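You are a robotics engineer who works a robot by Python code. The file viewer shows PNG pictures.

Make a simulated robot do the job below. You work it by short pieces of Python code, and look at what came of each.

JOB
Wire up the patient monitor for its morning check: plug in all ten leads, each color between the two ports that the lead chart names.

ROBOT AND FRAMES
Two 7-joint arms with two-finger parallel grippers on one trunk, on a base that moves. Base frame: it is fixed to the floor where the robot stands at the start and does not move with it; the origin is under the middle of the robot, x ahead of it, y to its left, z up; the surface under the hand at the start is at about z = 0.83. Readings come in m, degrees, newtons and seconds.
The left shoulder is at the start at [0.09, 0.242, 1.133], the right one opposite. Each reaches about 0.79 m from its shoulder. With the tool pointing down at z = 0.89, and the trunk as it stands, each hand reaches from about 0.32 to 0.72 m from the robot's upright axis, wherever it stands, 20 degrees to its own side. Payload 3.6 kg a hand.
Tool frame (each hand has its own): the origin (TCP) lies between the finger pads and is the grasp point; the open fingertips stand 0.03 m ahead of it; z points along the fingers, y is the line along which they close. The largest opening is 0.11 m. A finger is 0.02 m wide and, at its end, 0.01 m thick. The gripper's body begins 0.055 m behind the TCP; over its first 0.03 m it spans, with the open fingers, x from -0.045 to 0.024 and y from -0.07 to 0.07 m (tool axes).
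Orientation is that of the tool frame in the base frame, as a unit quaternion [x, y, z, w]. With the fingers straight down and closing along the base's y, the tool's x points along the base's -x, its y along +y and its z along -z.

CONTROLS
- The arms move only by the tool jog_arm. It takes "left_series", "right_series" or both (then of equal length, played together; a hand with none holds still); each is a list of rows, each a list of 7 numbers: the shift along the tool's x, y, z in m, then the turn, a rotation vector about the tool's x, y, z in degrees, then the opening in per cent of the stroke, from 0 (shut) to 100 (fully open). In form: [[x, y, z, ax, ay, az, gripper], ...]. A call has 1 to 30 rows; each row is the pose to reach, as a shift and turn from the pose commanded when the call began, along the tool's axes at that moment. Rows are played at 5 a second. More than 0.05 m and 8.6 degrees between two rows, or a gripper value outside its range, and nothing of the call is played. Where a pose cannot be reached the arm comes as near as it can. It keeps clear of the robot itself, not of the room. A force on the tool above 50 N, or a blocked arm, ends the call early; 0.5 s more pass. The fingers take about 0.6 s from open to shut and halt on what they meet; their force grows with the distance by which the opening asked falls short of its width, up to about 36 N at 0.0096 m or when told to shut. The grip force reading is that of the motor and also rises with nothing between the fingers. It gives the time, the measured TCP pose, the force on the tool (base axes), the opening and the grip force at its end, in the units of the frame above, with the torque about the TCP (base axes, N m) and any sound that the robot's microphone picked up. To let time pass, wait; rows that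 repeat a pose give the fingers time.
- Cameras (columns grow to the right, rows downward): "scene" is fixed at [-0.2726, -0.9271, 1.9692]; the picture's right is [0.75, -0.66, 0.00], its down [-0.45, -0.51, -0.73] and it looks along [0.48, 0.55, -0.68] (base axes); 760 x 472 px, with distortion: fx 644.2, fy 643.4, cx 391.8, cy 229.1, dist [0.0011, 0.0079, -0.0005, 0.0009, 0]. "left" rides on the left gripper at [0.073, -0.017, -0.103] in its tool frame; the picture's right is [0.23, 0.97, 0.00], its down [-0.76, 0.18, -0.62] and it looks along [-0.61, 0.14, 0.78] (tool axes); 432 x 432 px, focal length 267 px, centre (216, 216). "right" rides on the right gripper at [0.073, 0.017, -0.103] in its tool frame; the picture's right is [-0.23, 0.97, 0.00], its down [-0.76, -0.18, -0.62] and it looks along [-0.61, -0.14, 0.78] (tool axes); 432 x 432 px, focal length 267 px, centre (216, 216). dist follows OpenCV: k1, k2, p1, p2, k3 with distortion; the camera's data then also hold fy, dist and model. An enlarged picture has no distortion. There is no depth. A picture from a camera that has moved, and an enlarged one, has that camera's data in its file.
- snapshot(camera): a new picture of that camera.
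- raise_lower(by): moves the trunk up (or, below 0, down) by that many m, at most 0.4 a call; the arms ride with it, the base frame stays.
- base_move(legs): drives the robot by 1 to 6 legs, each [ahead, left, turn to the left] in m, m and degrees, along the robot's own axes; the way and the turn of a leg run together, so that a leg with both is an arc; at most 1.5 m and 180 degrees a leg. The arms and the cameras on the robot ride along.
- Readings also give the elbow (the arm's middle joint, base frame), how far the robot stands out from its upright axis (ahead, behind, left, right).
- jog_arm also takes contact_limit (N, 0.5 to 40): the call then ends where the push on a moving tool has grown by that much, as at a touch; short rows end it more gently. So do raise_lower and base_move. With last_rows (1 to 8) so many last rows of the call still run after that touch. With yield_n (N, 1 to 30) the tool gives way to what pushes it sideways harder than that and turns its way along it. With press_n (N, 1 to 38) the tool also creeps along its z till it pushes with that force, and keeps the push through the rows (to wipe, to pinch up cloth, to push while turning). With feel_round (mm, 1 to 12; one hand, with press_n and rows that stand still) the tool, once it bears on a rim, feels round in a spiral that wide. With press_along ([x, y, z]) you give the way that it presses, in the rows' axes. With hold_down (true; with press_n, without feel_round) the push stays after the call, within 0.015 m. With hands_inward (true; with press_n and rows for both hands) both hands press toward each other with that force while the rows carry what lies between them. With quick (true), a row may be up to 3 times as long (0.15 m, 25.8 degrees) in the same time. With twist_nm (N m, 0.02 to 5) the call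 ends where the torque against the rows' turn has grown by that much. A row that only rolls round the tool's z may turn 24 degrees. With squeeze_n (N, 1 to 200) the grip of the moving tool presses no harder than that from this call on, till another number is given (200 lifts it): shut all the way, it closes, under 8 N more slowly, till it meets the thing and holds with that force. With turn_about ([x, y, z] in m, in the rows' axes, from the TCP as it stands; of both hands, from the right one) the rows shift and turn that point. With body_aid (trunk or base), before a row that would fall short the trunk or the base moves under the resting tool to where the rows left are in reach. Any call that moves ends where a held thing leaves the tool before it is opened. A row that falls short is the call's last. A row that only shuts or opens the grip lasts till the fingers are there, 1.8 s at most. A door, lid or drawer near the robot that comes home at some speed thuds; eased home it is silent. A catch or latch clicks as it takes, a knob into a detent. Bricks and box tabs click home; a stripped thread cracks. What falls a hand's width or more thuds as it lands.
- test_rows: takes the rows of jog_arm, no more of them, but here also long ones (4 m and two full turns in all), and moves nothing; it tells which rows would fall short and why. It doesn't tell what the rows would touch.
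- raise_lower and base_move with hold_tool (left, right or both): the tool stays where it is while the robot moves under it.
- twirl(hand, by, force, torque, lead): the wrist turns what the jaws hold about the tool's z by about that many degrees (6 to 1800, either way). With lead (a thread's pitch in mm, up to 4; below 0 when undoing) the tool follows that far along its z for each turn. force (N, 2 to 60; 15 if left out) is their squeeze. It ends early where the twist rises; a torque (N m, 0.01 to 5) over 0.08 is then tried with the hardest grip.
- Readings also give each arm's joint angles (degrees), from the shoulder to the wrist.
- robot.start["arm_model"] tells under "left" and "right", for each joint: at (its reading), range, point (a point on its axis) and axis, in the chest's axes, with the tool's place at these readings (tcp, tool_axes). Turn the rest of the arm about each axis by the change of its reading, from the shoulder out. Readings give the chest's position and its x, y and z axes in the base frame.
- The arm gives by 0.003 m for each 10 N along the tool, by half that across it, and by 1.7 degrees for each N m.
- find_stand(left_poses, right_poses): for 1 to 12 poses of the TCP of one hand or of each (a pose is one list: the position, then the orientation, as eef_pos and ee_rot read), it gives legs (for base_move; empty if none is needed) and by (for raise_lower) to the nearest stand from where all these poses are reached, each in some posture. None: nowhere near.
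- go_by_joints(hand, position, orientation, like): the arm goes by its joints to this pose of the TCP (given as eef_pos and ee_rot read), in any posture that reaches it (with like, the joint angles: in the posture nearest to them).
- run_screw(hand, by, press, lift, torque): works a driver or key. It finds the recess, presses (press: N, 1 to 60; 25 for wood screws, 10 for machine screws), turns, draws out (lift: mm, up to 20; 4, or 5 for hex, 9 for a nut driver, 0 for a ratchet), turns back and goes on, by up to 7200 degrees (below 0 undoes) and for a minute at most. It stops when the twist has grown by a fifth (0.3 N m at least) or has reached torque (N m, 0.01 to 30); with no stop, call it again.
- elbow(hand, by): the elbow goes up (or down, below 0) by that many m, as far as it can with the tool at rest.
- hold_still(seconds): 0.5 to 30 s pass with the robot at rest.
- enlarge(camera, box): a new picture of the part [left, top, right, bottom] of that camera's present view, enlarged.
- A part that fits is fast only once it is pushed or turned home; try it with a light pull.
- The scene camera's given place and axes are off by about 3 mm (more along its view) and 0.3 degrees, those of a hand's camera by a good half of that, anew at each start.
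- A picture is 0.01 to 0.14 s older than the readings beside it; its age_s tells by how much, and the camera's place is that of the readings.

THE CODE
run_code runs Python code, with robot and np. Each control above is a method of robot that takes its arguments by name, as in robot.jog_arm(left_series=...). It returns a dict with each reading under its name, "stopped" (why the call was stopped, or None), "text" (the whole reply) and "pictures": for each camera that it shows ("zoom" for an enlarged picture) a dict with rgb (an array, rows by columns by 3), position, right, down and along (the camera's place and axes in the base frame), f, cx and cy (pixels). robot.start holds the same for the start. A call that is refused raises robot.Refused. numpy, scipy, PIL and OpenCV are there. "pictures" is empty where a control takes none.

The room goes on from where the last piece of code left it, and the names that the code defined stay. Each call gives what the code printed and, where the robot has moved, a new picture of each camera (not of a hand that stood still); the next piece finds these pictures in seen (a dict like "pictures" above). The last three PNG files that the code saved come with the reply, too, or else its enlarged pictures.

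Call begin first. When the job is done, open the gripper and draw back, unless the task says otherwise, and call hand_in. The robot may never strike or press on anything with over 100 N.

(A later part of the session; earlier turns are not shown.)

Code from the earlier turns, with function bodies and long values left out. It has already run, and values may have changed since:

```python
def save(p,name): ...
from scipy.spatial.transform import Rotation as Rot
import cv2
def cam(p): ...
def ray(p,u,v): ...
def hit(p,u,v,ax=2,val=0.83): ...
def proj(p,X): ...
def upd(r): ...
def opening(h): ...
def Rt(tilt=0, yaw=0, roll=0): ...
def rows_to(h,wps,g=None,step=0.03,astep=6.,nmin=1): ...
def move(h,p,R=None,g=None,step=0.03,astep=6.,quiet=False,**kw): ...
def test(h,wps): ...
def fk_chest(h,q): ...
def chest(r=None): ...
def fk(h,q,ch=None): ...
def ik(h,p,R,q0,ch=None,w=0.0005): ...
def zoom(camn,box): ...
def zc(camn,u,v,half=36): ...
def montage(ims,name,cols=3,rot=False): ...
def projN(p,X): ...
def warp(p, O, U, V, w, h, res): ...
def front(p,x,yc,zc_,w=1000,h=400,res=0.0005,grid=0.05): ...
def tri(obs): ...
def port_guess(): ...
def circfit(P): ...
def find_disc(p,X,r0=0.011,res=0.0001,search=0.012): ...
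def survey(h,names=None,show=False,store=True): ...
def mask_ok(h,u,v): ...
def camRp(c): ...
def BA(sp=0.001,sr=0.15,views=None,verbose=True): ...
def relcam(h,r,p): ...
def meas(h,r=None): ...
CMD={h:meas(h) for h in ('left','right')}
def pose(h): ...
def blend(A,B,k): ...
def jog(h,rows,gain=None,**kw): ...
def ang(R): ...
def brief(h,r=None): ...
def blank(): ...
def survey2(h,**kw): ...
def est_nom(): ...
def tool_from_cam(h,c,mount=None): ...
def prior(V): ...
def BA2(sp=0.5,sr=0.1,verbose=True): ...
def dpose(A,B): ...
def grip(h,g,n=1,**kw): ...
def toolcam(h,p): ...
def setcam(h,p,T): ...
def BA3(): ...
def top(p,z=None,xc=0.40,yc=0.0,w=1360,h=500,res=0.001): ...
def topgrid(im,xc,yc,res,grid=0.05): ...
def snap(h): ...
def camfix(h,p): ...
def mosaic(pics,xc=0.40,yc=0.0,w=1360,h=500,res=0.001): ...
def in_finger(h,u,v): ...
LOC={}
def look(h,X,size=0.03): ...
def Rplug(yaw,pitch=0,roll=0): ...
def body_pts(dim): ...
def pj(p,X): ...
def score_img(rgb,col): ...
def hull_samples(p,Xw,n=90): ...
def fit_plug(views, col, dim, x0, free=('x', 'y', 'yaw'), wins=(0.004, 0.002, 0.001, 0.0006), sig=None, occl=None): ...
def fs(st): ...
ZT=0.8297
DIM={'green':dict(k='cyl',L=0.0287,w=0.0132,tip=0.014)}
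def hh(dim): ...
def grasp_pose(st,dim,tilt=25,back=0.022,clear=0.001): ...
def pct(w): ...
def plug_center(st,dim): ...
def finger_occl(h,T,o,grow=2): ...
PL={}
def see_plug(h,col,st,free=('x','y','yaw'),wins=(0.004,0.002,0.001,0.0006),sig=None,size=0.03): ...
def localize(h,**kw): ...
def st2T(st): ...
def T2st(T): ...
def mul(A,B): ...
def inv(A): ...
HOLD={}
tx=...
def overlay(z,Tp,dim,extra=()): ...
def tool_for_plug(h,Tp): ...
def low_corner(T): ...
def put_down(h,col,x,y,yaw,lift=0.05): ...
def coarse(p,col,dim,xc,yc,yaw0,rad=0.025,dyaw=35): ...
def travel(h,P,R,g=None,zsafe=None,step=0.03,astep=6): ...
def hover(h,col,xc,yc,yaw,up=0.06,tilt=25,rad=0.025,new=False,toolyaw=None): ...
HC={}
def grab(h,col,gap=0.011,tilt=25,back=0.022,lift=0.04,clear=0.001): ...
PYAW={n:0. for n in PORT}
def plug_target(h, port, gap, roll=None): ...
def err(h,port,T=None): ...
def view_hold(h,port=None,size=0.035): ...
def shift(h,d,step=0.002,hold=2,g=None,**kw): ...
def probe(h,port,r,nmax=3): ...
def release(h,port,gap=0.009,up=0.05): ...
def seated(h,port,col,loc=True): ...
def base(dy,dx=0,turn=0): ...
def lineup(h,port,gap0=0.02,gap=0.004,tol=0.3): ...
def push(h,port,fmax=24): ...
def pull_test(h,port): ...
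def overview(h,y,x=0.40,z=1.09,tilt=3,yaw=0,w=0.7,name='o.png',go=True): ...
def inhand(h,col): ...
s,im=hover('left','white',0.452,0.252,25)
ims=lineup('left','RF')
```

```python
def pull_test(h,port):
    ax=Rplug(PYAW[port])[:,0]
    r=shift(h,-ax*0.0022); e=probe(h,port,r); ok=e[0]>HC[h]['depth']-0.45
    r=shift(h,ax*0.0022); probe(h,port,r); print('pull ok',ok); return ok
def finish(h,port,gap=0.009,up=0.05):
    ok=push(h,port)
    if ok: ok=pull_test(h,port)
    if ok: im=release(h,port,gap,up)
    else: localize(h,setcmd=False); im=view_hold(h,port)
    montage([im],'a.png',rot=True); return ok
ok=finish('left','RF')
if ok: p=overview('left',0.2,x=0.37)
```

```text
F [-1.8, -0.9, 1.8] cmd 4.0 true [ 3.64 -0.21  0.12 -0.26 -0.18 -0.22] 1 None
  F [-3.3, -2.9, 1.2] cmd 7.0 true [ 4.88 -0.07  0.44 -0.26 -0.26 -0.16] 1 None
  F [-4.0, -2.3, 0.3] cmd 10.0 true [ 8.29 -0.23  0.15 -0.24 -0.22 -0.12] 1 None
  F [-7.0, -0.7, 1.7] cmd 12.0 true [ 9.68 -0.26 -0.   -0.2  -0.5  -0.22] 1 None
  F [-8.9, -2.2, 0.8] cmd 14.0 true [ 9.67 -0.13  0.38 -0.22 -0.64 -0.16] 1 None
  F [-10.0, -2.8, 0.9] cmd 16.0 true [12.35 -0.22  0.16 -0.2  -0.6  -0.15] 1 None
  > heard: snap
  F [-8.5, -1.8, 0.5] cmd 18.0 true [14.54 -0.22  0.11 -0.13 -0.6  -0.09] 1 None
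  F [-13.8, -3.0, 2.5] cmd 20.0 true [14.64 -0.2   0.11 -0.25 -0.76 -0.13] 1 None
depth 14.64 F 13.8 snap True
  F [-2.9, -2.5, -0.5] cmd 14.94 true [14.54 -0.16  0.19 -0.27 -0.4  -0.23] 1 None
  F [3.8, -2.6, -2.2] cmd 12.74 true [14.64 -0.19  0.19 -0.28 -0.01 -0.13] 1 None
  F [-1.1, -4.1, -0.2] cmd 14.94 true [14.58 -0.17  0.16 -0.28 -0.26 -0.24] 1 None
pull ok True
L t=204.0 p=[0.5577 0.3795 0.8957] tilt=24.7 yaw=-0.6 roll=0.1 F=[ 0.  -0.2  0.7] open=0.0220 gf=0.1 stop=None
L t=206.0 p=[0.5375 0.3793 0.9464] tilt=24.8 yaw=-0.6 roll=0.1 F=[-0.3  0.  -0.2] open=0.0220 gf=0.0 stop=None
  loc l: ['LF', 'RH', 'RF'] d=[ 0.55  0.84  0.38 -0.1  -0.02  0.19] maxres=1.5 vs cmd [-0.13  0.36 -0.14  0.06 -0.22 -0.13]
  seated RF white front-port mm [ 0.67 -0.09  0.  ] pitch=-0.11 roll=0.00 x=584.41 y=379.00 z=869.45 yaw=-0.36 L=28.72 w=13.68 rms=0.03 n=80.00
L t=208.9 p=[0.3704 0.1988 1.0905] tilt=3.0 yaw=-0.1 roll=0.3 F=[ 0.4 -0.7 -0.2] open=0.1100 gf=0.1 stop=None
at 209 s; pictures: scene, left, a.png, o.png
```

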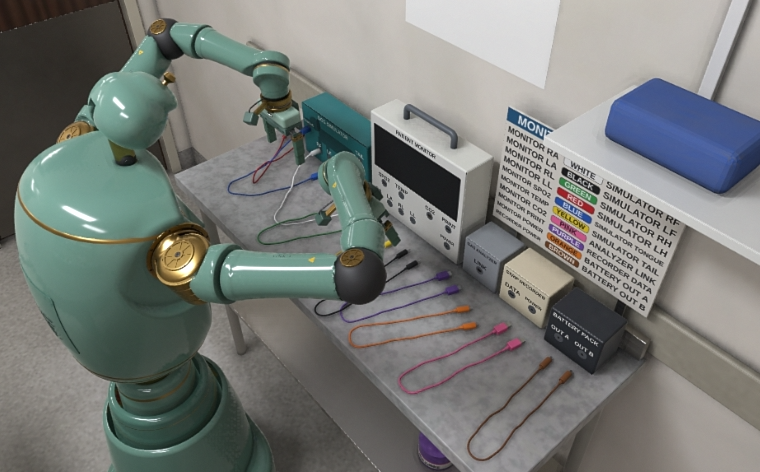

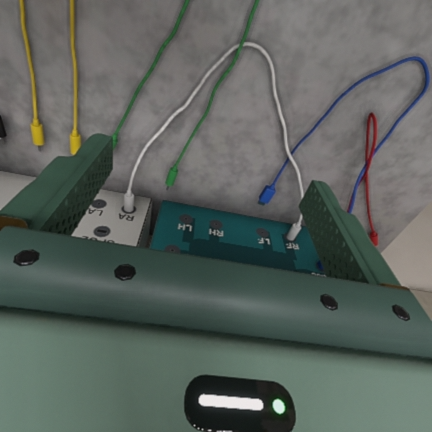

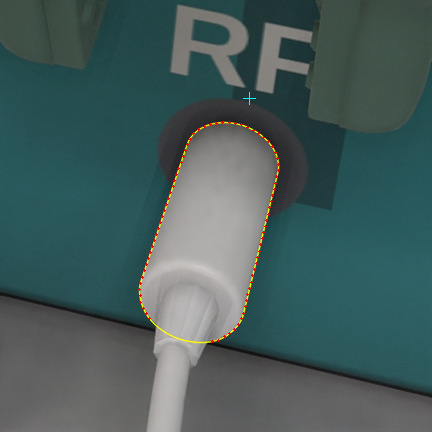

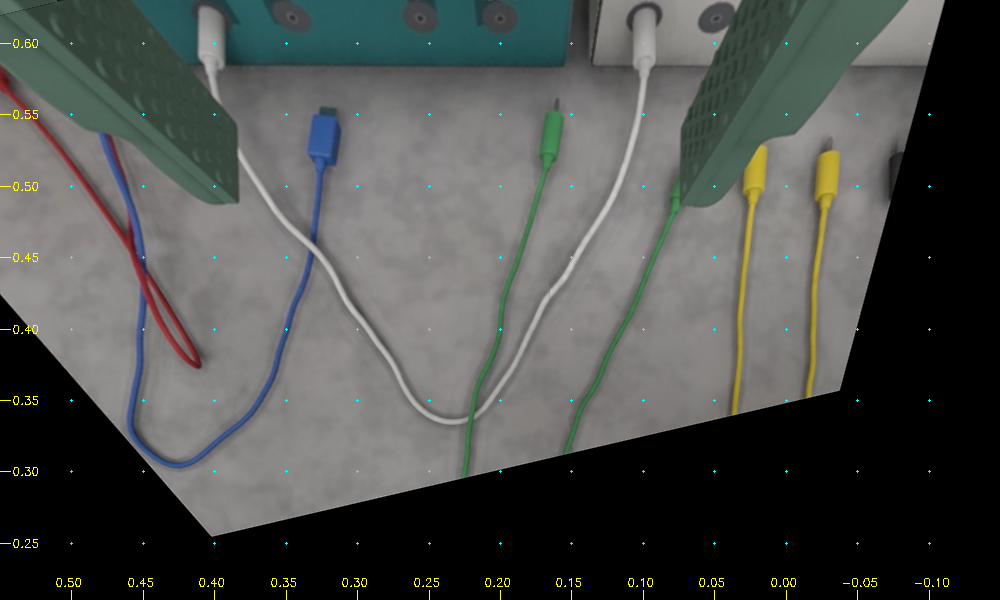

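```python
s,im=hover('left','green',0.531,0.164,-8,rad=0.015)
ims=grab('left','green')
ims2=lineup('left','RH')
montage([im]+ims+ims2,'a.png',rot=True)
```

```text
L t=211.4 p=[0.5198 0.1663 0.9225] tilt=24.7 yaw=-7.8 roll=-0.2 F=[ 0.   0.3 -0.3] open=0.0266 gf=0.2 stop=None
  loc l: ['RH', 'LA', 'RL', 'RA'] d=[ 0.62 -0.16 -0.27 -0.08 -0.01 -0.08] maxres=0.9 vs cmd [ 0.31 -0.59 -0.86 -0.17  0.21  0.05]
  plug green pitch=0.00 roll=0.00 x=545.39 y=162.40 z=836.30 yaw=-9.46 L=28.70 w=13.20 rms=0.05 n=80.00
L t=214.4 p=[0.52   0.1667 0.8639] tilt=25.1 yaw=-9.5 roll=0.1 F=[0.3 0.2 0.2] open=0.0244 gf=0.0 stop=None
  loc l: [] d=[0. 0. 0. 0. 0. 0.] maxres=0.0 vs cmd [ 0.11 -0.19  1.57  0.1  -0.24 -0.09]
  plug green pitch=0.00 roll=0.00 x=543.85 y=162.70 z=836.30 yaw=-9.53 L=28.70 w=13.20 rms=0.11 n=71.00
  before shut x=24.04 y=0.04 z=-25.82 yaw=-0.08 pitch=-0.00 roll=0.00
L t=215.9 p=[0.5203 0.1672 0.8639] tilt=25.1 yaw=-9.5 roll=0.1 F=[-0.7 -0.4  0.3] open=0.0122 gf=36.3 stop=None
L t=217.2 p=[0.5189 0.166  0.9043] tilt=25.1 yaw=-9.5 roll=0.1 F=[-0.5 -0.8  0.7] open=0.0122 gf=35.9 stop=None
  loc l: ['RH', 'LA', 'RL', 'RA'] d=[ 0.11  0.76  0.08 -0.03 -0.   -0.12] maxres=1.2 vs cmd [ 0.    0.14  0.56  0.06 -0.07 -0.21]
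  in hand pitch=-0.84 roll=0.00 x=24.06 y=0.15 z=-25.67 yaw=0.18 L=28.70 w=13.20 rms=0.04 n=32.00
L t=219.5 p=[0.5261 0.2475 0.8951] tilt=26.0 yaw=0.1 roll=0.3 F=[-0.5  1.2 -1.3] open=0.0122 gf=35.8 stop=None
  loc l: ['LH', 'LF', 'RF'] d=[-0.25  1.41 -0.33 -0.1   0.01  0.15] maxres=1.2 vs cmd [ 0.28  1.09 -0.41 -0.    0.12  0.24]
  in hand pitch=-0.88 roll=0.00 x=24.03 y=0.13 z=-25.65 yaw=0.13 L=28.70 w=13.20 rms=0.05 n=32.00
  err [-19.57   1.08  -0.37   0.26  -0.12   0.08]
  loc l: ['LH', 'LF', 'RF'] d=[ 0.33  0.28  0.06 -0.15 -0.    0.14] maxres=1.3 vs cmd [-0.6  -0.97  0.35 -0.23 -0.25  0.2 ]
  err [-4.49 -0.94  0.51  0.2   0.24 -0.23]
  loc l: ['LH', 'LF', 'RF'] d=[-0.05  0.96  0.24 -0.02 -0.    0.13] maxres=1.5 vs cmd [ 0.44  0.69 -0.21 -0.04  0.04 -0.04]
  err [-4.06  0.46 -0.13  0.16  0.21 -0.27]
  loc l: ['LH', 'LF', 'RF'] d=[-0.02 -0.11 -0.21 -0.09  0.    0.09] maxres=1.3 vs cmd [-0.03 -0.62  0.22  0.04 -0.    0.05]
  err [-4.1  -0.48  0.2   0.21  0.21 -0.23]
  loc l: ['LH', 'LF', 'RF'] d=[ 0.33  0.31  0.49 -0.12 -0.01  0.13] maxres=1.2 vs cmd [-0.25  0.23 -0.62  0.   -0.04 -0.01]
  err [-4.33  0.13 -0.55  0.2   0.25 -0.23]
  loc l: ['LH', 'LF', 'RF'] d=[ 0.34  0.33  0.47 -0.12 -0.01  0.13] maxres=1.3 vs cmd [ 0.01  0.08 -0.42 -0.    0.    0.  ]
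  err [-4.32  0.11 -0.53  0.21  0.25 -0.23]
L t=225.5 p=[0.5412 0.2481 0.8932] tilt=26.1 yaw=-0.0 roll=-0.1 F=[-0.4  0.   0. ] open=0.0122 gf=36.2 stop=None
at 226 s; pictures: scene, left, a.png
```

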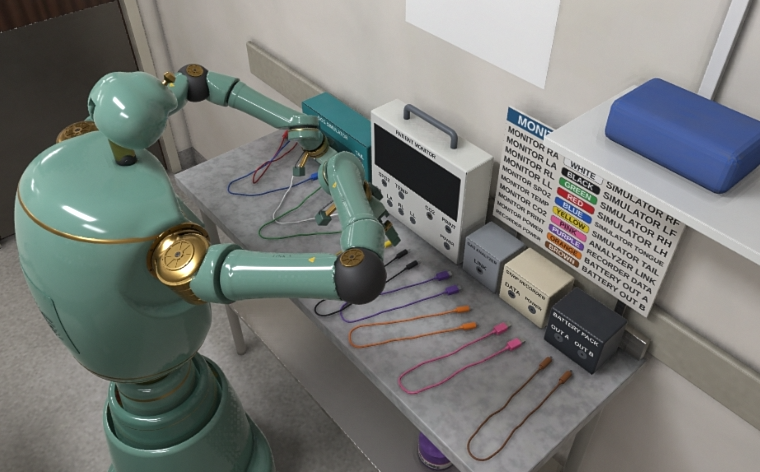

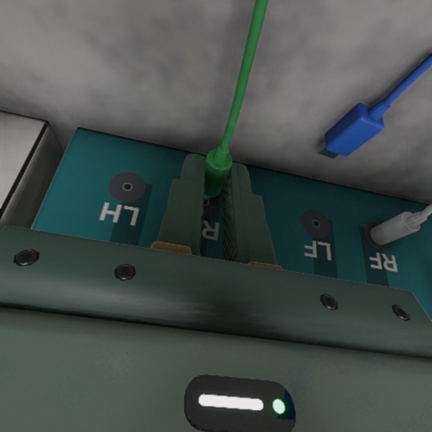

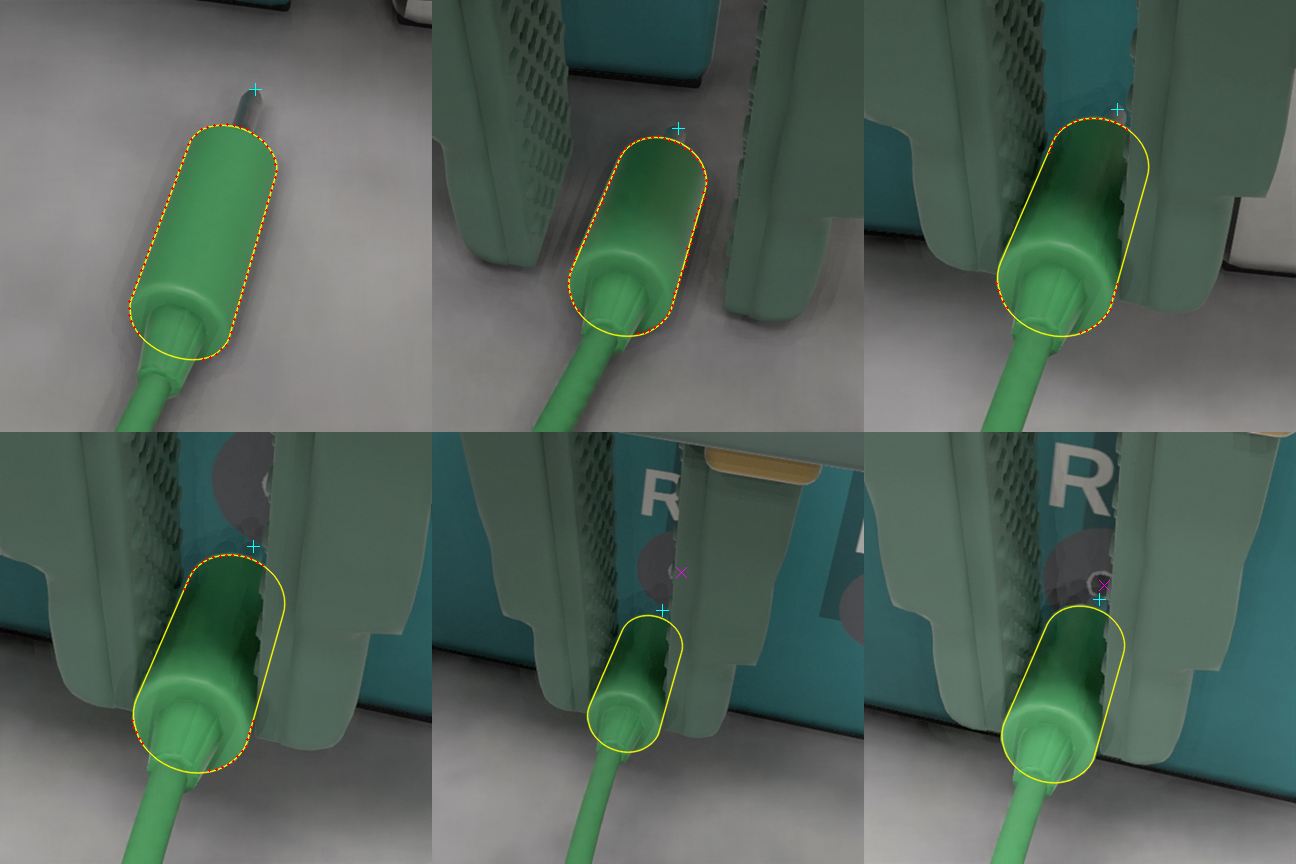

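```python
def grab(h,col,gap=0.011,tilt=25,back=0.022,lift=0.04,clear=0.0008):
    dim=DIM[col]; s=PL[h]; P,R=grasp_pose(s,dim,tilt,back,clear)
    g=pct(dim['w']+gap)
    if np.linalg.norm(Rot.from_matrix(R.T@CMD[h][1]).as_rotvec(degrees=True))>6 or np.linalg.norm((P-CMD[h][0])[:2])>0.008:
        move(h,P+[0,0,0.05],R,g=g,quiet=True); localize(h); s,_,_=see_plug(h,col,s); P,R=grasp_pose(s,dim,tilt,back,clear)
    move(h,P+[0,0,0.03],R,g=g,step=0.012,quiet=True,gain=0)
    r=move(h,P,R,step=0.008,gain=0,contact_limit=5)
    if r['stopped'] or r[h+'_force'][2]>2.8: raise RuntimeError('touch on the way down')
    return shut(h,col,s,tilt,lift)
def shut(h,col,s,tilt=25,lift=0.04):
    dim=DIM[col]; R=CMD[h][1]
    localize(h); s3,im1,_=see_plug(h,col,s,free=('x','y','z','yaw'),wins=(0.002,0.001,0.0006),sig=dict(x=0.15,z=0.5))
    Tv=(np.zeros(3),Rt(tilt)); sv=T2st(mul(Tv,mul(inv(CMD[h]),st2T(s3)))); print('  before shut',fs(sv))
    if abs(sv['y'])>0.003: raise RuntimeError('not centred')
    sv.update(y=0.0002,yaw=0,roll=0); HOLD[h]=mul(inv(Tv),st2T(sv)); HC[h]=dict(col=col,tilt=tilt)
    grip(h,0,3); brief(h); HC[h]['open']=opening(h)
    move(h,CMD[h][0]+[0,0,lift],R,step=0.012); localize(h); im2=inhand(h,col)
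    return [im1,im2]
h='left'; Tv=(np.zeros(3),Rt(25)); sv=dict(HC[h]['st']); sv.update(x=0.0254,z=-0.0265,pitch=0); HOLD[h]=mul(inv(Tv),st2T(sv))
localize(h); im=inhand(h,'green'); e=err(h,'RH'); print(e)
def nudge(h,port,tol=0.35,n=3):
    e=err(h,port)
    for it in range(n):
        if np.hypot(e[1],e[2])<tol: break
        shift(h,Rplug(PYAW[port])@np.array([0,-e[1],-e[2]])*0.7e-3,hold=1); localize(h); e=err(h,port); print('  err',e)
nudge(h,'RH')
ok=finish('left','RH')
```

```text
loc l: ['LH', 'LF', 'RF'] d=[ 0.34  0.32  0.47 -0.12 -0.01  0.13] maxres=1.2 vs cmd [-0.01 -0.01  0.    0.   -0.   -0.  ]
  in hand pitch=0.18 roll=0.00 x=25.34 y=0.27 z=-26.37 yaw=0.01 L=28.70 w=13.20 rms=0.06 n=30.00
[-3.    0.2  -0.95  0.09  1.32 -0.23]
  loc l: ['LH', 'LF', 'RF'] d=[ 0.85  0.13 -0.35 -0.1  -0.    0.08] maxres=1.1 vs cmd [ 0.17 -0.22  0.67 -0.01 -0.02  0.01]
  err [-2.82 -0.15  0.39  0.09  1.34 -0.23]
  loc l: ['LH', 'LF', 'RF'] d=[ 0.01  0.38  0.22 -0.09 -0.    0.12] maxres=1.3 vs cmd [ 0.05 -0.24 -0.07  0.01  0.06  0.02]
  err [-2.79 -0.27  0.01  0.11  1.28 -0.22]
  F [-0.9, -0.3, 0.0] cmd 4.0 true [ 3.12  0.16  0.12  0.06  1.18 -0.24] 3 None
  F [-3.9, 0.2, -0.8] cmd 7.0 true [ 5.25  0.15  0.15  0.15  0.93 -0.24] 3 None
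  F [-4.6, 0.0, 0.0] cmd 10.0 true [ 7.92  0.15  0.14  0.16  0.94 -0.23] 3 None
  F [-7.3, 1.0, -0.3] cmd 12.0 true [ 8.75  0.14  0.14  0.18  0.82 -0.19] 3 None
  F [-10.2, 0.0, -0.1] cmd 14.0 true [ 9.73  0.14  0.14  0.17  0.67 -0.19] 3 None
  F [-7.4, 1.5, 1.1] cmd 16.0 true [12.26  0.15  0.19  0.1   0.96 -0.12] 3 None
  > heard: snap
  F [-8.7, 0.9, 1.6] cmd 18.0 true [14.25  0.13  0.14 -0.13  0.94 -0.06] 3 None
  F [-13.3, 1.5, 2.6] cmd 20.0 true [14.54  0.12  0.08 -0.03  0.7   0.03] 3 None
  F [-17.3, 1.2, 0.0] cmd 22.0 true [14.62  0.09  0.01 -0.16  0.3  -0.03] 3 None
depth 14.62 F 17.3 snap True
  F [-1.1, 0.0, -0.9] cmd 14.92 true [14.53  0.09  0.16 -0.27  1.08 -0.06] 3 None
  F [5.5, -0.4, -0.8] cmd 12.72 true [14.5   0.08  0.17 -0.32  1.49 -0.03] 3 None
  F [1.9, -1.4, -0.8] cmd 14.92 true [14.5   0.07  0.17 -0.37  1.42 -0.08] 3 None
pull ok True
L t=242.1 p=[0.5575 0.2471 0.8954] tilt=26.2 yaw=-0.4 roll=-0.0 F=[ 0.4 -0.6 -0.7] open=0.0222 gf=0.1 stop=None
L t=244.2 p=[0.5364 0.2471 0.9454] tilt=26.2 yaw=-0.5 roll=-0.1 F=[-0.5  0.2 -0.6] open=0.0222 gf=0.1 stop=None
  loc l: ['LH', 'LF', 'RH', 'RF'] d=[ 0.12  0.79  0.01 -0.04 -0.    0.08] maxres=0.7 vs cmd [-0.8   0.14 -0.35  0.17 -0.13 -0.45]
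  seated RH green front-port mm [0.71 0.12 0.  ] pitch=1.84 roll=0.00 x=584.33 y=248.61 z=869.45 yaw=-0.50 L=28.70 w=13.20 rms=0.08 n=73.00
at 245 s; pictures: scene, left, a.png
```

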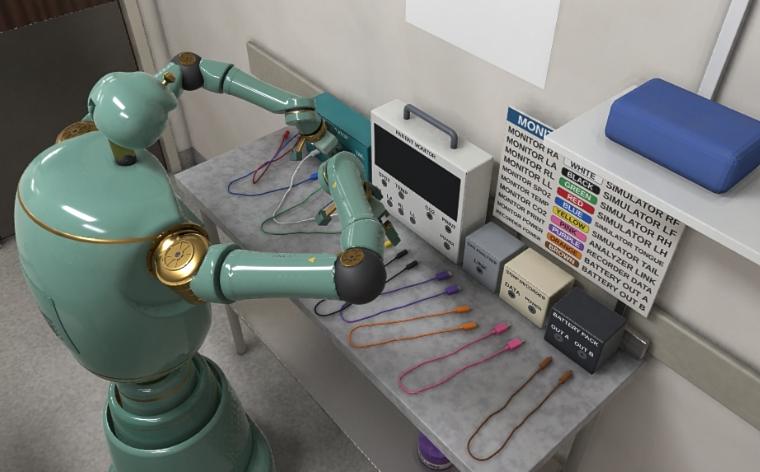

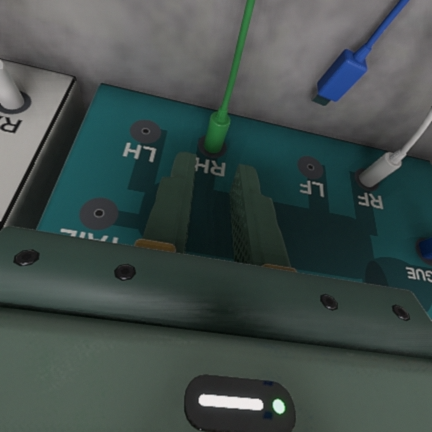

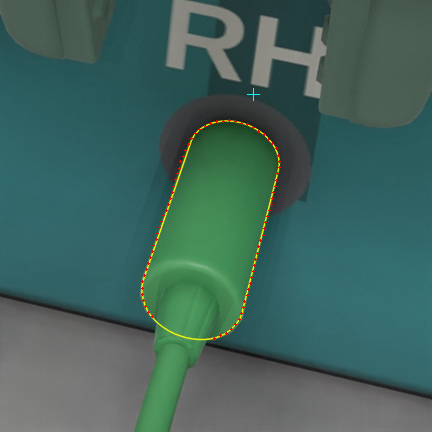

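```python
travel('left',(0.42,0.40,1.08),Rt(15),g=100)
DIM['yellow']=dict(k='cyl',L=0.0287,w=0.0132,tip=0.014)
s,im=hover('right','yellow',0.508,0.023,-3,rad=0.015,new=True)
montage([im],'a.png',rot=True)
```

```text
L t=246.7 p=[0.4192 0.3999 1.0808] tilt=14.9 yaw=-0.2 roll=0.1 F=[-0.4  0.1 -0.8] open=0.1094 gf=0.0 stop=None
R t=248.5 p=[0.4961 0.024  0.9227] tilt=24.6 yaw=-2.7 roll=-0.1 F=[-0.2  0.1 -0.9] open=0.0262 gf=0.1 stop=None
  loc r: ['RL', 'POWER', 'RA'] d=[-0.6   1.26  0.04 -0.05  0.01  0.02] maxres=0.3 vs cmd [-0.89  0.76  1.64  0.03  0.11  0.28]
  plug yellow pitch=0.00 roll=0.00 x=521.84 y=22.77 z=836.30 yaw=-4.38 L=28.71 w=13.56 rms=0.03 n=81.00
  plug yellow pitch=0.00 roll=0.00 x=521.70 y=22.80 z=836.48 yaw=-4.38 L=28.66 w=13.55 rms=0.03 n=80.00
  plug yellow pitch=0.00 roll=0.00 x=521.68 y=22.79 z=836.47 yaw=-4.42 L=28.66 w=13.55 rms=0.03 n=81.00
at 249 s; pictures: scene, right, left, a.png
```

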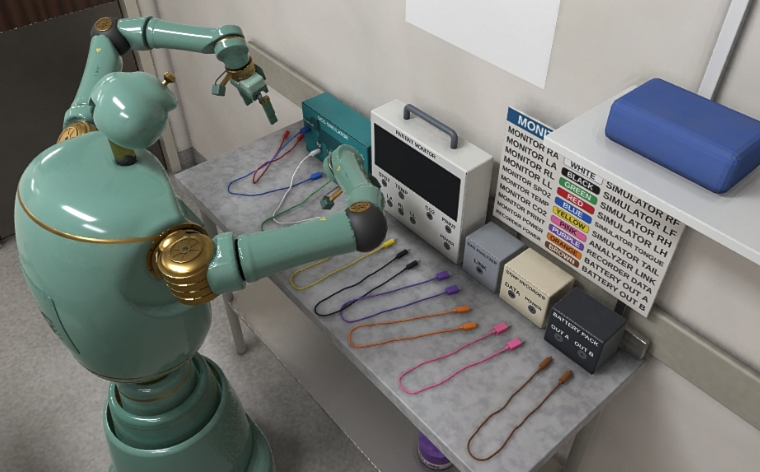

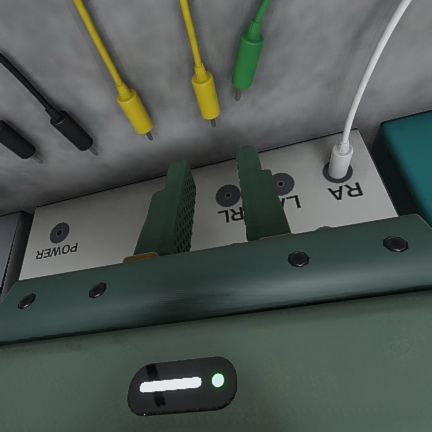

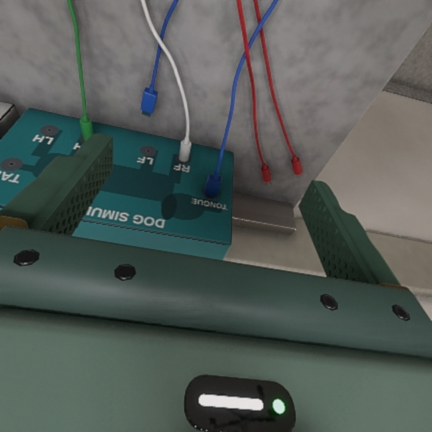

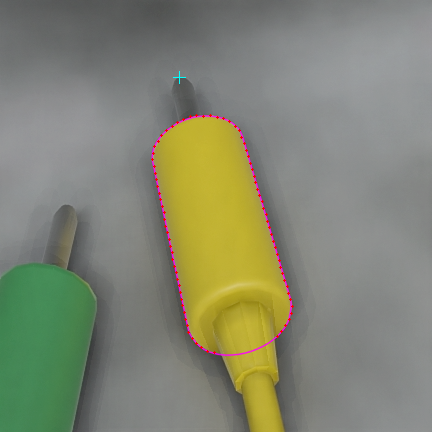

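```python
ims=grab('right','yellow',lift=0.065)
tx=test('right',[((0.52,0.165,0.93),Rt(25,5)),((0.52,0.165,0.862),Rt(25,5))]); print(tx)
if 'every' in tx:
    sYl,im=put_down('right','yellow',0.553,0.160,5); ims.append(im)
montage(ims,'a.png',rot=True)
```

```text
> stopped in row 4 (right hand): the force on the tool changed by as much as was asked; the commanded pose now lies on the row's line, as far along as the tool got
R t=251.6 p=[0.497  0.0249 0.8749] tilt=25.2 yaw=-4.8 roll=0.0 F=[0.2 0.5 0.2] open=0.0240 gf=0.1 stop=stopped in row 4 (right hand): the force on the tool changed by as much as was asked; the commanded pose now lies on the row's line, as far along as the tool got
Traceback (most recent call last):
  File "code45", line 2, in <module>
    ims=grab('right','yellow',lift=0.065)
  File "code43", line 9, in grab
    if r['stopped'] or r[h+'_force'][2]>2.8: raise RuntimeError('touch on the way down')
                                             ^^^^^^^^^^^^^^^^^^^^^^^^^^^^^^^^^^^^^^^^^^^
RuntimeError: touch on the way down
at 252 s; pictures: scene, right
```

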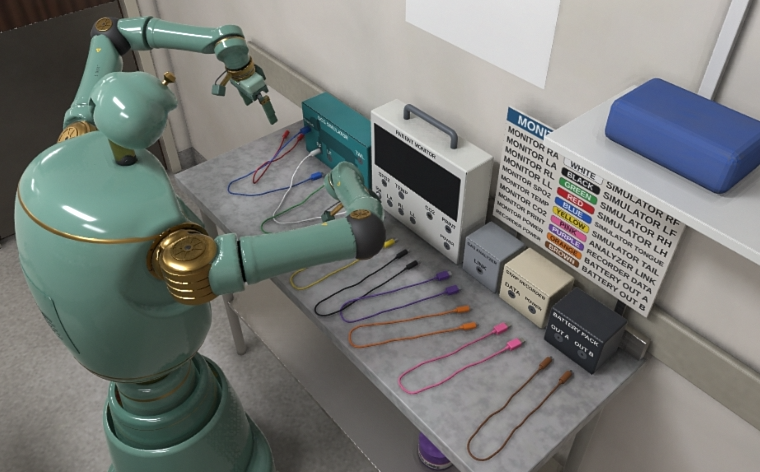

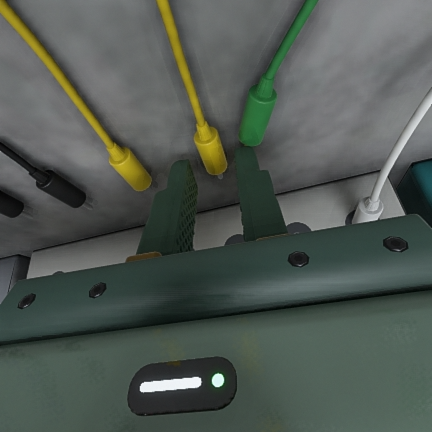

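```python
h='right'
move(h,CMD[h][0]+[0,0,0.045],CMD[h][1]); localize(h)
sY,im1,_=see_plug(h,'yellow',PL[h])
z=look(h,(0.50,0.055,0.836),0.04); sG=coarse(z,'green',DIM['green'],0.50,0.055,-20,0.025); sG,im2,_=see_plug(h,'green',sG)
montage([im1,im2],'a.png',rot=True)
def local_top(h,xc,yc,name='o.png',size=0.09):
    z=look(h,(xc,yc,ZT),size); res=0.0003; n=int(2*size/res)
    im=top(LOC[h]['pic'],ZT+0.006,xc,yc,n,n,res); t=top(z,ZT+0.006,xc,yc,n,n,res); m=cv2.erode((t.sum(2)>0).astype(np.uint8),np.ones((3,3)))>0; im[m]=t[m]
    save(dict(rgb=topgrid((255*(im/255.)**0.75).astype(np.uint8),xc,yc,res,0.02)),name)
local_top(h,0.50,0.03)
```

```text
R t=252.5 p=[0.4976 0.0238 0.9196] tilt=25.2 yaw=-4.7 roll=-0.0 F=[-0.5 -0.9  0.1] open=0.0240 gf=0.1 stop=None
  loc r: ['LA', 'RL', 'POWER', 'RA'] d=[-0.25  0.88  0.43 -0.02 -0.01  0.04] maxres=0.2 vs cmd [ 0.01  0.41 -0.01 -0.01 -0.01  0.12]
  plug yellow pitch=0.00 roll=0.00 x=521.72 y=22.85 z=836.47 yaw=-4.39 L=28.66 w=13.55 rms=0.05 n=80.00
  plug green pitch=0.00 roll=0.00 x=504.51 y=47.08 z=836.30 yaw=-22.76 L=28.70 w=13.20 rms=0.11 n=79.00
at 253 s; pictures: scene, right, a.png, o.png
```

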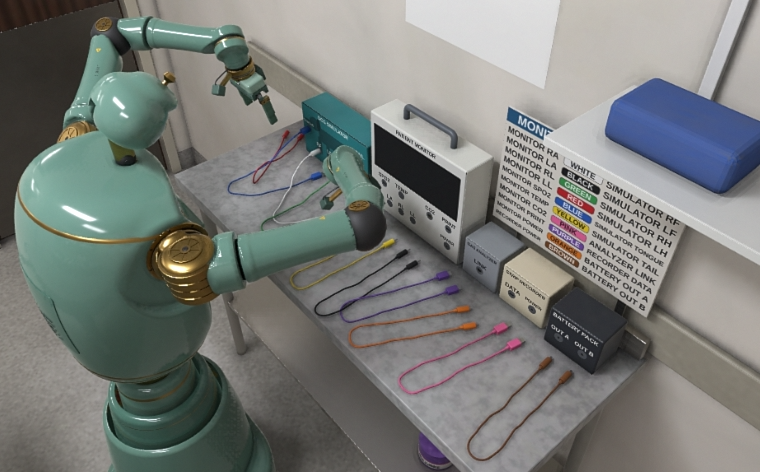

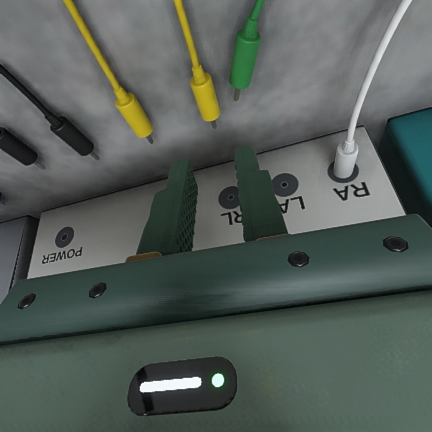

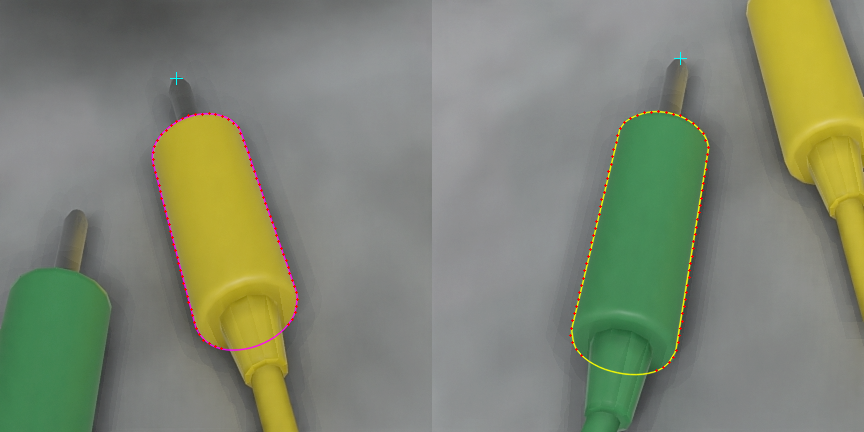

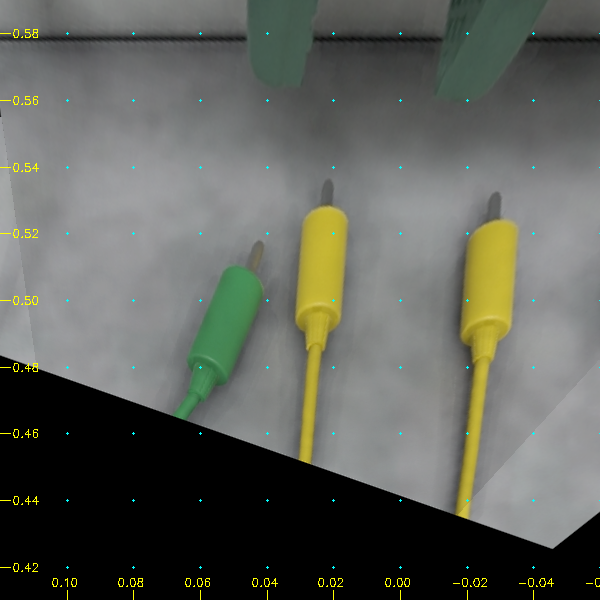

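```python
PL[h]=sG
ims=grab(h,'green',gap=0.0065,back=0.027,lift=0.02)
def put_down(h,col,x,y,yaw,lift=0.05,up=None,gap=0.010):
    dim=DIM[col]; tilt=HC[h]['tilt']; R=Rt(tilt,yaw)
    P=np.array([x,y,ZT+hh(dim)/2+0.0003])-R@HOLD[h][0]
    P[2]+=max(0,ZT+0.0007-low_corner((P,R)))
    up=max(CMD[h][0][2]-P[2],0.015) if up is None else up
    travel(h,P+[0,0,up],R,step=0.015,astep=4)
    if up>0.055: move(h,P+[0,0,0.05],R,step=0.015,quiet=True)
    localize(h)
    move(h,P+[0,0,0.015],R,step=0.012,quiet=True,gain=0); r=move(h,P,R,step=0.005,gain=0,contact_limit=5)
    PL[h]=T2st(mul(CMD[h],HOLD[h])); PL[h].update(z=ZT+hh(dim)/2,pitch=0,roll=0)
    grip(h,pct(dim['w']+gap),3)
    move(h,P+[0,0,lift],R,step=0.012); localize(h)
    s,im,_=see_plug(h,col,PL[h]); return s,im
sG,im=put_down(h,'green',0.512,0.069,-15)
montage(ims+[im],'a.png',rot=True)
local_top(h,0.50,0.05)
```

```text
loc r: ['RA'] d=[-0.07  0.92 -0.26  0.01  0.01  0.04] maxres=0.2 vs cmd [-0.1   0.71  0.32  0.12 -0.06  0.05]
  plug green pitch=0.00 roll=0.00 x=504.32 y=47.34 z=836.30 yaw=-22.87 L=28.70 w=13.20 rms=0.10 n=74.00
R t=257.2 p=[0.475  0.0585 0.86  ] tilt=25.1 yaw=-22.8 roll=0.1 F=[1.1 0.6 0.3] open=0.0200 gf=0.1 stop=None
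  loc r: [] d=[0. 0. 0. 0. 0. 0.] maxres=0.0 vs cmd [-1.06 -0.12 -0.73  0.06 -0.15  0.11]
  plug green pitch=0.00 roll=0.00 x=504.30 y=47.18 z=836.53 yaw=-23.31 L=28.70 w=13.20 rms=0.13 n=61.00
  before shut x=30.66 y=-0.16 z=-25.39 yaw=-0.44 pitch=-0.00 roll=-0.00
R t=258.6 p=[0.4756 0.0591 0.861 ] tilt=25.0 yaw=-22.7 roll=-0.3 F=[-0.2 -0.8  1.8] open=0.0120 gf=35.9 stop=None
R t=259.6 p=[0.4762 0.0597 0.8814] tilt=25.0 yaw=-22.6 roll=-0.3 F=[-0.5 -0.1 -0.2] open=0.0120 gf=35.7 stop=None
  loc r: [] d=[0. 0. 0. 0. 0. 0.] maxres=0.0 vs cmd [ 0.75  0.76 -0.31 -0.31  0.21  0.15]
  in hand pitch=-0.12 roll=0.00 x=30.69 y=-0.34 z=-25.56 yaw=-0.29 L=28.70 w=13.20 rms=0.05 n=22.00
R t=261.0 p=[0.4829 0.0772 0.8815] tilt=24.8 yaw=-15.1 roll=-0.1 F=[-0.7 -0.3  0.3] open=0.0120 gf=36.1 stop=None
  loc r: [] d=[0. 0. 0. 0. 0. 0.] maxres=0.0 vs cmd [ 0.83  0.49 -0.32 -0.14  0.07 -0.17]
R t=263.2 p=[0.482  0.0765 0.8614] tilt=25.0 yaw=-15.2 roll=-0.2 F=[0.  0.2 0.2] open=0.0120 gf=35.4 stop=None
R t=265.5 p=[0.4821 0.0768 0.9118] tilt=24.8 yaw=-15.2 roll=-0.2 F=[-0.4 -0.3  0.1] open=0.0232 gf=0.2 stop=None
  loc r: ['RL', 'RA'] d=[-0.14  0.38  0.09 -0.04 -0.    0.03] maxres=0.5 vs cmd [-0.6   0.27 -0.17 -0.11  0.09 -0.11]
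  plug green pitch=0.00 roll=0.00 x=511.88 y=68.80 z=836.30 yaw=-15.29 L=28.70 w=13.20 rms=0.11 n=77.00
at 266 s; pictures: scene, right, a.png, o.png
```

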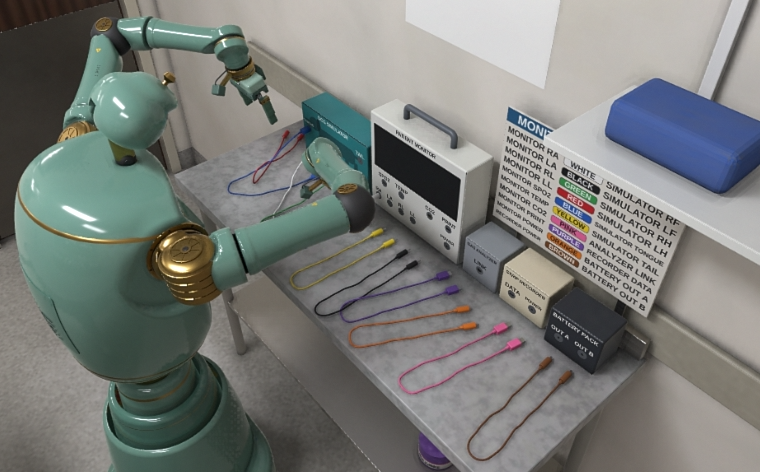

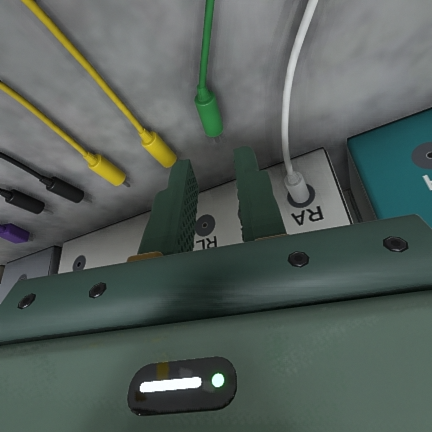

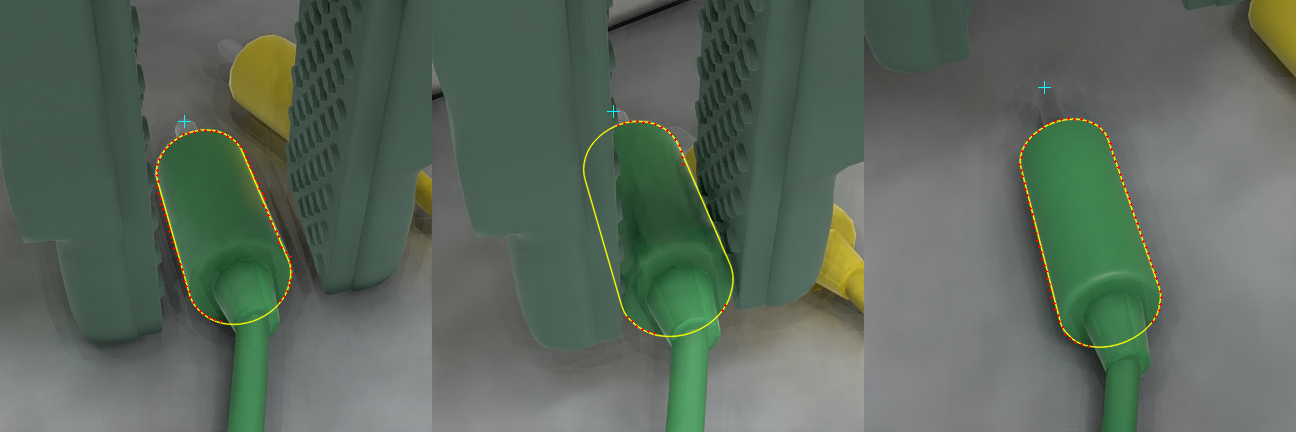

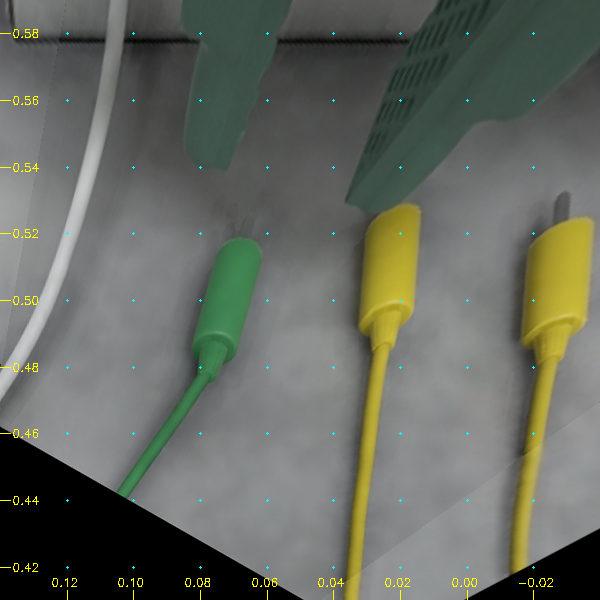

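```python
def shut(h,col,s,tilt=25,lift=0.04):
    dim=DIM[col]; R=CMD[h][1]
    localize(h); s3,im1,_=see_plug(h,col,s,free=('x','y','z','yaw'),wins=(0.002,0.001,0.0006),sig=dict(x=0.15,z=0.5))
    Tv=(np.zeros(3),Rt(tilt)); sv=T2st(mul(Tv,mul(inv(CMD[h]),st2T(s3)))); print('  before shut',fs(sv))
    if abs(sv['y'])>0.003: raise RuntimeError('not centred')
    sv.update(y=0.00025 if h=='left' else -0.00025,yaw=0,roll=0); HOLD[h]=mul(inv(Tv),st2T(sv)); HC[h]=dict(col=col,tilt=tilt)
    grip(h,0,3); brief(h); HC[h]['open']=opening(h)
    move(h,CMD[h][0]+[0,0,lift],R,step=0.012); localize(h); im2=inhand(h,col)
    return [im1,im2]
def local_top(h,xc,yc,name='o.png',size=0.09,col=None,gap=0.011,back=0.022,res=0.0003):
    z=look(h,(xc,yc,ZT),size); n=int(2*size/res)
    im=top(LOC[h]['pic'],ZT+0.006,xc,yc,n,n,res); t=top(z,ZT+0.006,xc,yc,n,n,res); m=cv2.erode((t.sum(2)>0).astype(np.uint8),np.ones((3,3)))>0; im[m]=t[m]
    im=topgrid((255*(im/255.)**0.75).astype(np.uint8),xc,yc,res,0.02)
    if col:
        s=PL[h]; Rp=Rplug(s['yaw']); o=(DIM[col]['w']+gap)/2
        for sg in (-1,1):
            P=np.array([[a,sg*b,0] for a,b in ((-back-0.006,o),(-back+0.018,o),(-back+0.018,o+0.0105),(-back-0.006,o+0.0105))])@Rp.T+[s['x'],s['y'],0]
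            cv2.polylines(im,[np.round(np.c_[n/2-(P[:,1]-yc)/res,n/2-(P[:,0]-xc)/res]).astype(np.int32)],True,(255,0,255),1)
    save(dict(rgb=im),name)
s,im=hover('right','yellow',0.508,0.023,-4,rad=0.012)
ims=grab('right','yellow',lift=0.065)
sYl,im=put_down('right','yellow',0.553,0.160,5); ims.append(im)
montage(ims,'a.png',rot=True)
p=overview('right',0.08,x=0.39,tilt=5)
```

```text
R t=266.9 p=[0.4959 0.0233 0.9231] tilt=25.0 yaw=-3.8 roll=0.1 F=[1.  0.4 0.2] open=0.0260 gf=0.0 stop=None
  loc r: ['RL', 'POWER', 'RA'] d=[-0.79  0.06  0.35 -0.02  0.    0.02] maxres=0.5 vs cmd [-0.35 -0.04  0.72 -0.07 -0.   -0.02]
  plug yellow pitch=0.00 roll=0.00 x=521.81 y=22.91 z=836.47 yaw=-4.49 L=28.66 w=13.55 rms=0.04 n=80.00
R t=270.1 p=[0.4969 0.0233 0.8611] tilt=24.8 yaw=-4.5 roll=-0.1 F=[0.3 0.  0.8] open=0.0240 gf=0.1 stop=None
  loc r: [] d=[0. 0. 0. 0. 0. 0.] maxres=0.0 vs cmd [ 1.05 -0.92 -0.29 -0.02  0.12  0.07]
  plug yellow pitch=0.00 roll=0.00 x=520.75 y=22.52 z=836.39 yaw=-4.76 L=28.66 w=13.55 rms=0.11 n=55.00
  before shut x=24.59 y=-0.47 z=-25.52 yaw=-0.27 pitch=-0.00 roll=-0.00
R t=271.6 p=[0.4972 0.0232 0.8611] tilt=24.8 yaw=-4.5 roll=-0.1 F=[ 0.  -0.1  1. ] open=0.0117 gf=36.0 stop=None
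R t=273.2 p=[0.4971 0.0255 0.9252] tilt=24.8 yaw=-4.5 roll=-0.1 F=[ 0.  -1.1  0.2] open=0.0117 gf=36.4 stop=None
  loc r: ['LA', 'POWER', 'RA'] d=[-0.41  0.37  1.59 -0.06 -0.03  0.01] maxres=0.4 vs cmd [ 0.52  0.13 -0.25 -0.02  0.15  0.06]
  in hand pitch=-0.09 roll=0.00 x=24.52 y=-0.24 z=-25.59 yaw=-0.01 L=28.66 w=13.55 rms=0.05 n=28.00
R t=276.2 p=[0.529  0.1568 0.9255] tilt=24.8 yaw=4.7 roll=0.0 F=[-0.1  0.5 -0.6] open=0.0117 gf=35.6 stop=None
  loc r: ['LH', 'LA', 'RL', 'RA', 'RH'] d=[-0.37  0.95  0.65 -0.02 -0.01  0.05] maxres=1.0 vs cmd [ 0.7  -0.09 -0.4   0.04  0.01 -0.12]
R t=280.0 p=[0.5276 0.1566 0.8616] tilt=25.3 yaw=5.5 roll=-0.1 F=[-0.3  0.3  0.8] open=0.0117 gf=35.9 stop=None
R t=282.9 p=[0.5291 0.1585 0.912 ] tilt=25.2 yaw=5.3 roll=-0.3 F=[-0.8  1.1 -1.1] open=0.0236 gf=0.0 stop=None
  loc r: ['LA', 'RL', 'RH'] d=[ 0.17  0.41  1.24 -0.07 -0.02  0.06] maxres=0.5 vs cmd [ 0.47  0.86  0.54 -0.23 -0.16  0.33]
  plug yellow pitch=0.00 roll=0.00 x=553.61 y=161.85 z=836.47 yaw=6.36 L=28.66 w=13.55 rms=0.05 n=74.00
R t=285.4 p=[0.3901 0.0782 1.089 ] tilt=5.0 yaw=-0.3 roll=0.6 F=[ 0.5 -0.4 -0.1] open=0.1101 gf=0.1 stop=None
at 286 s; pictures: scene, right, a.png, o.png
```

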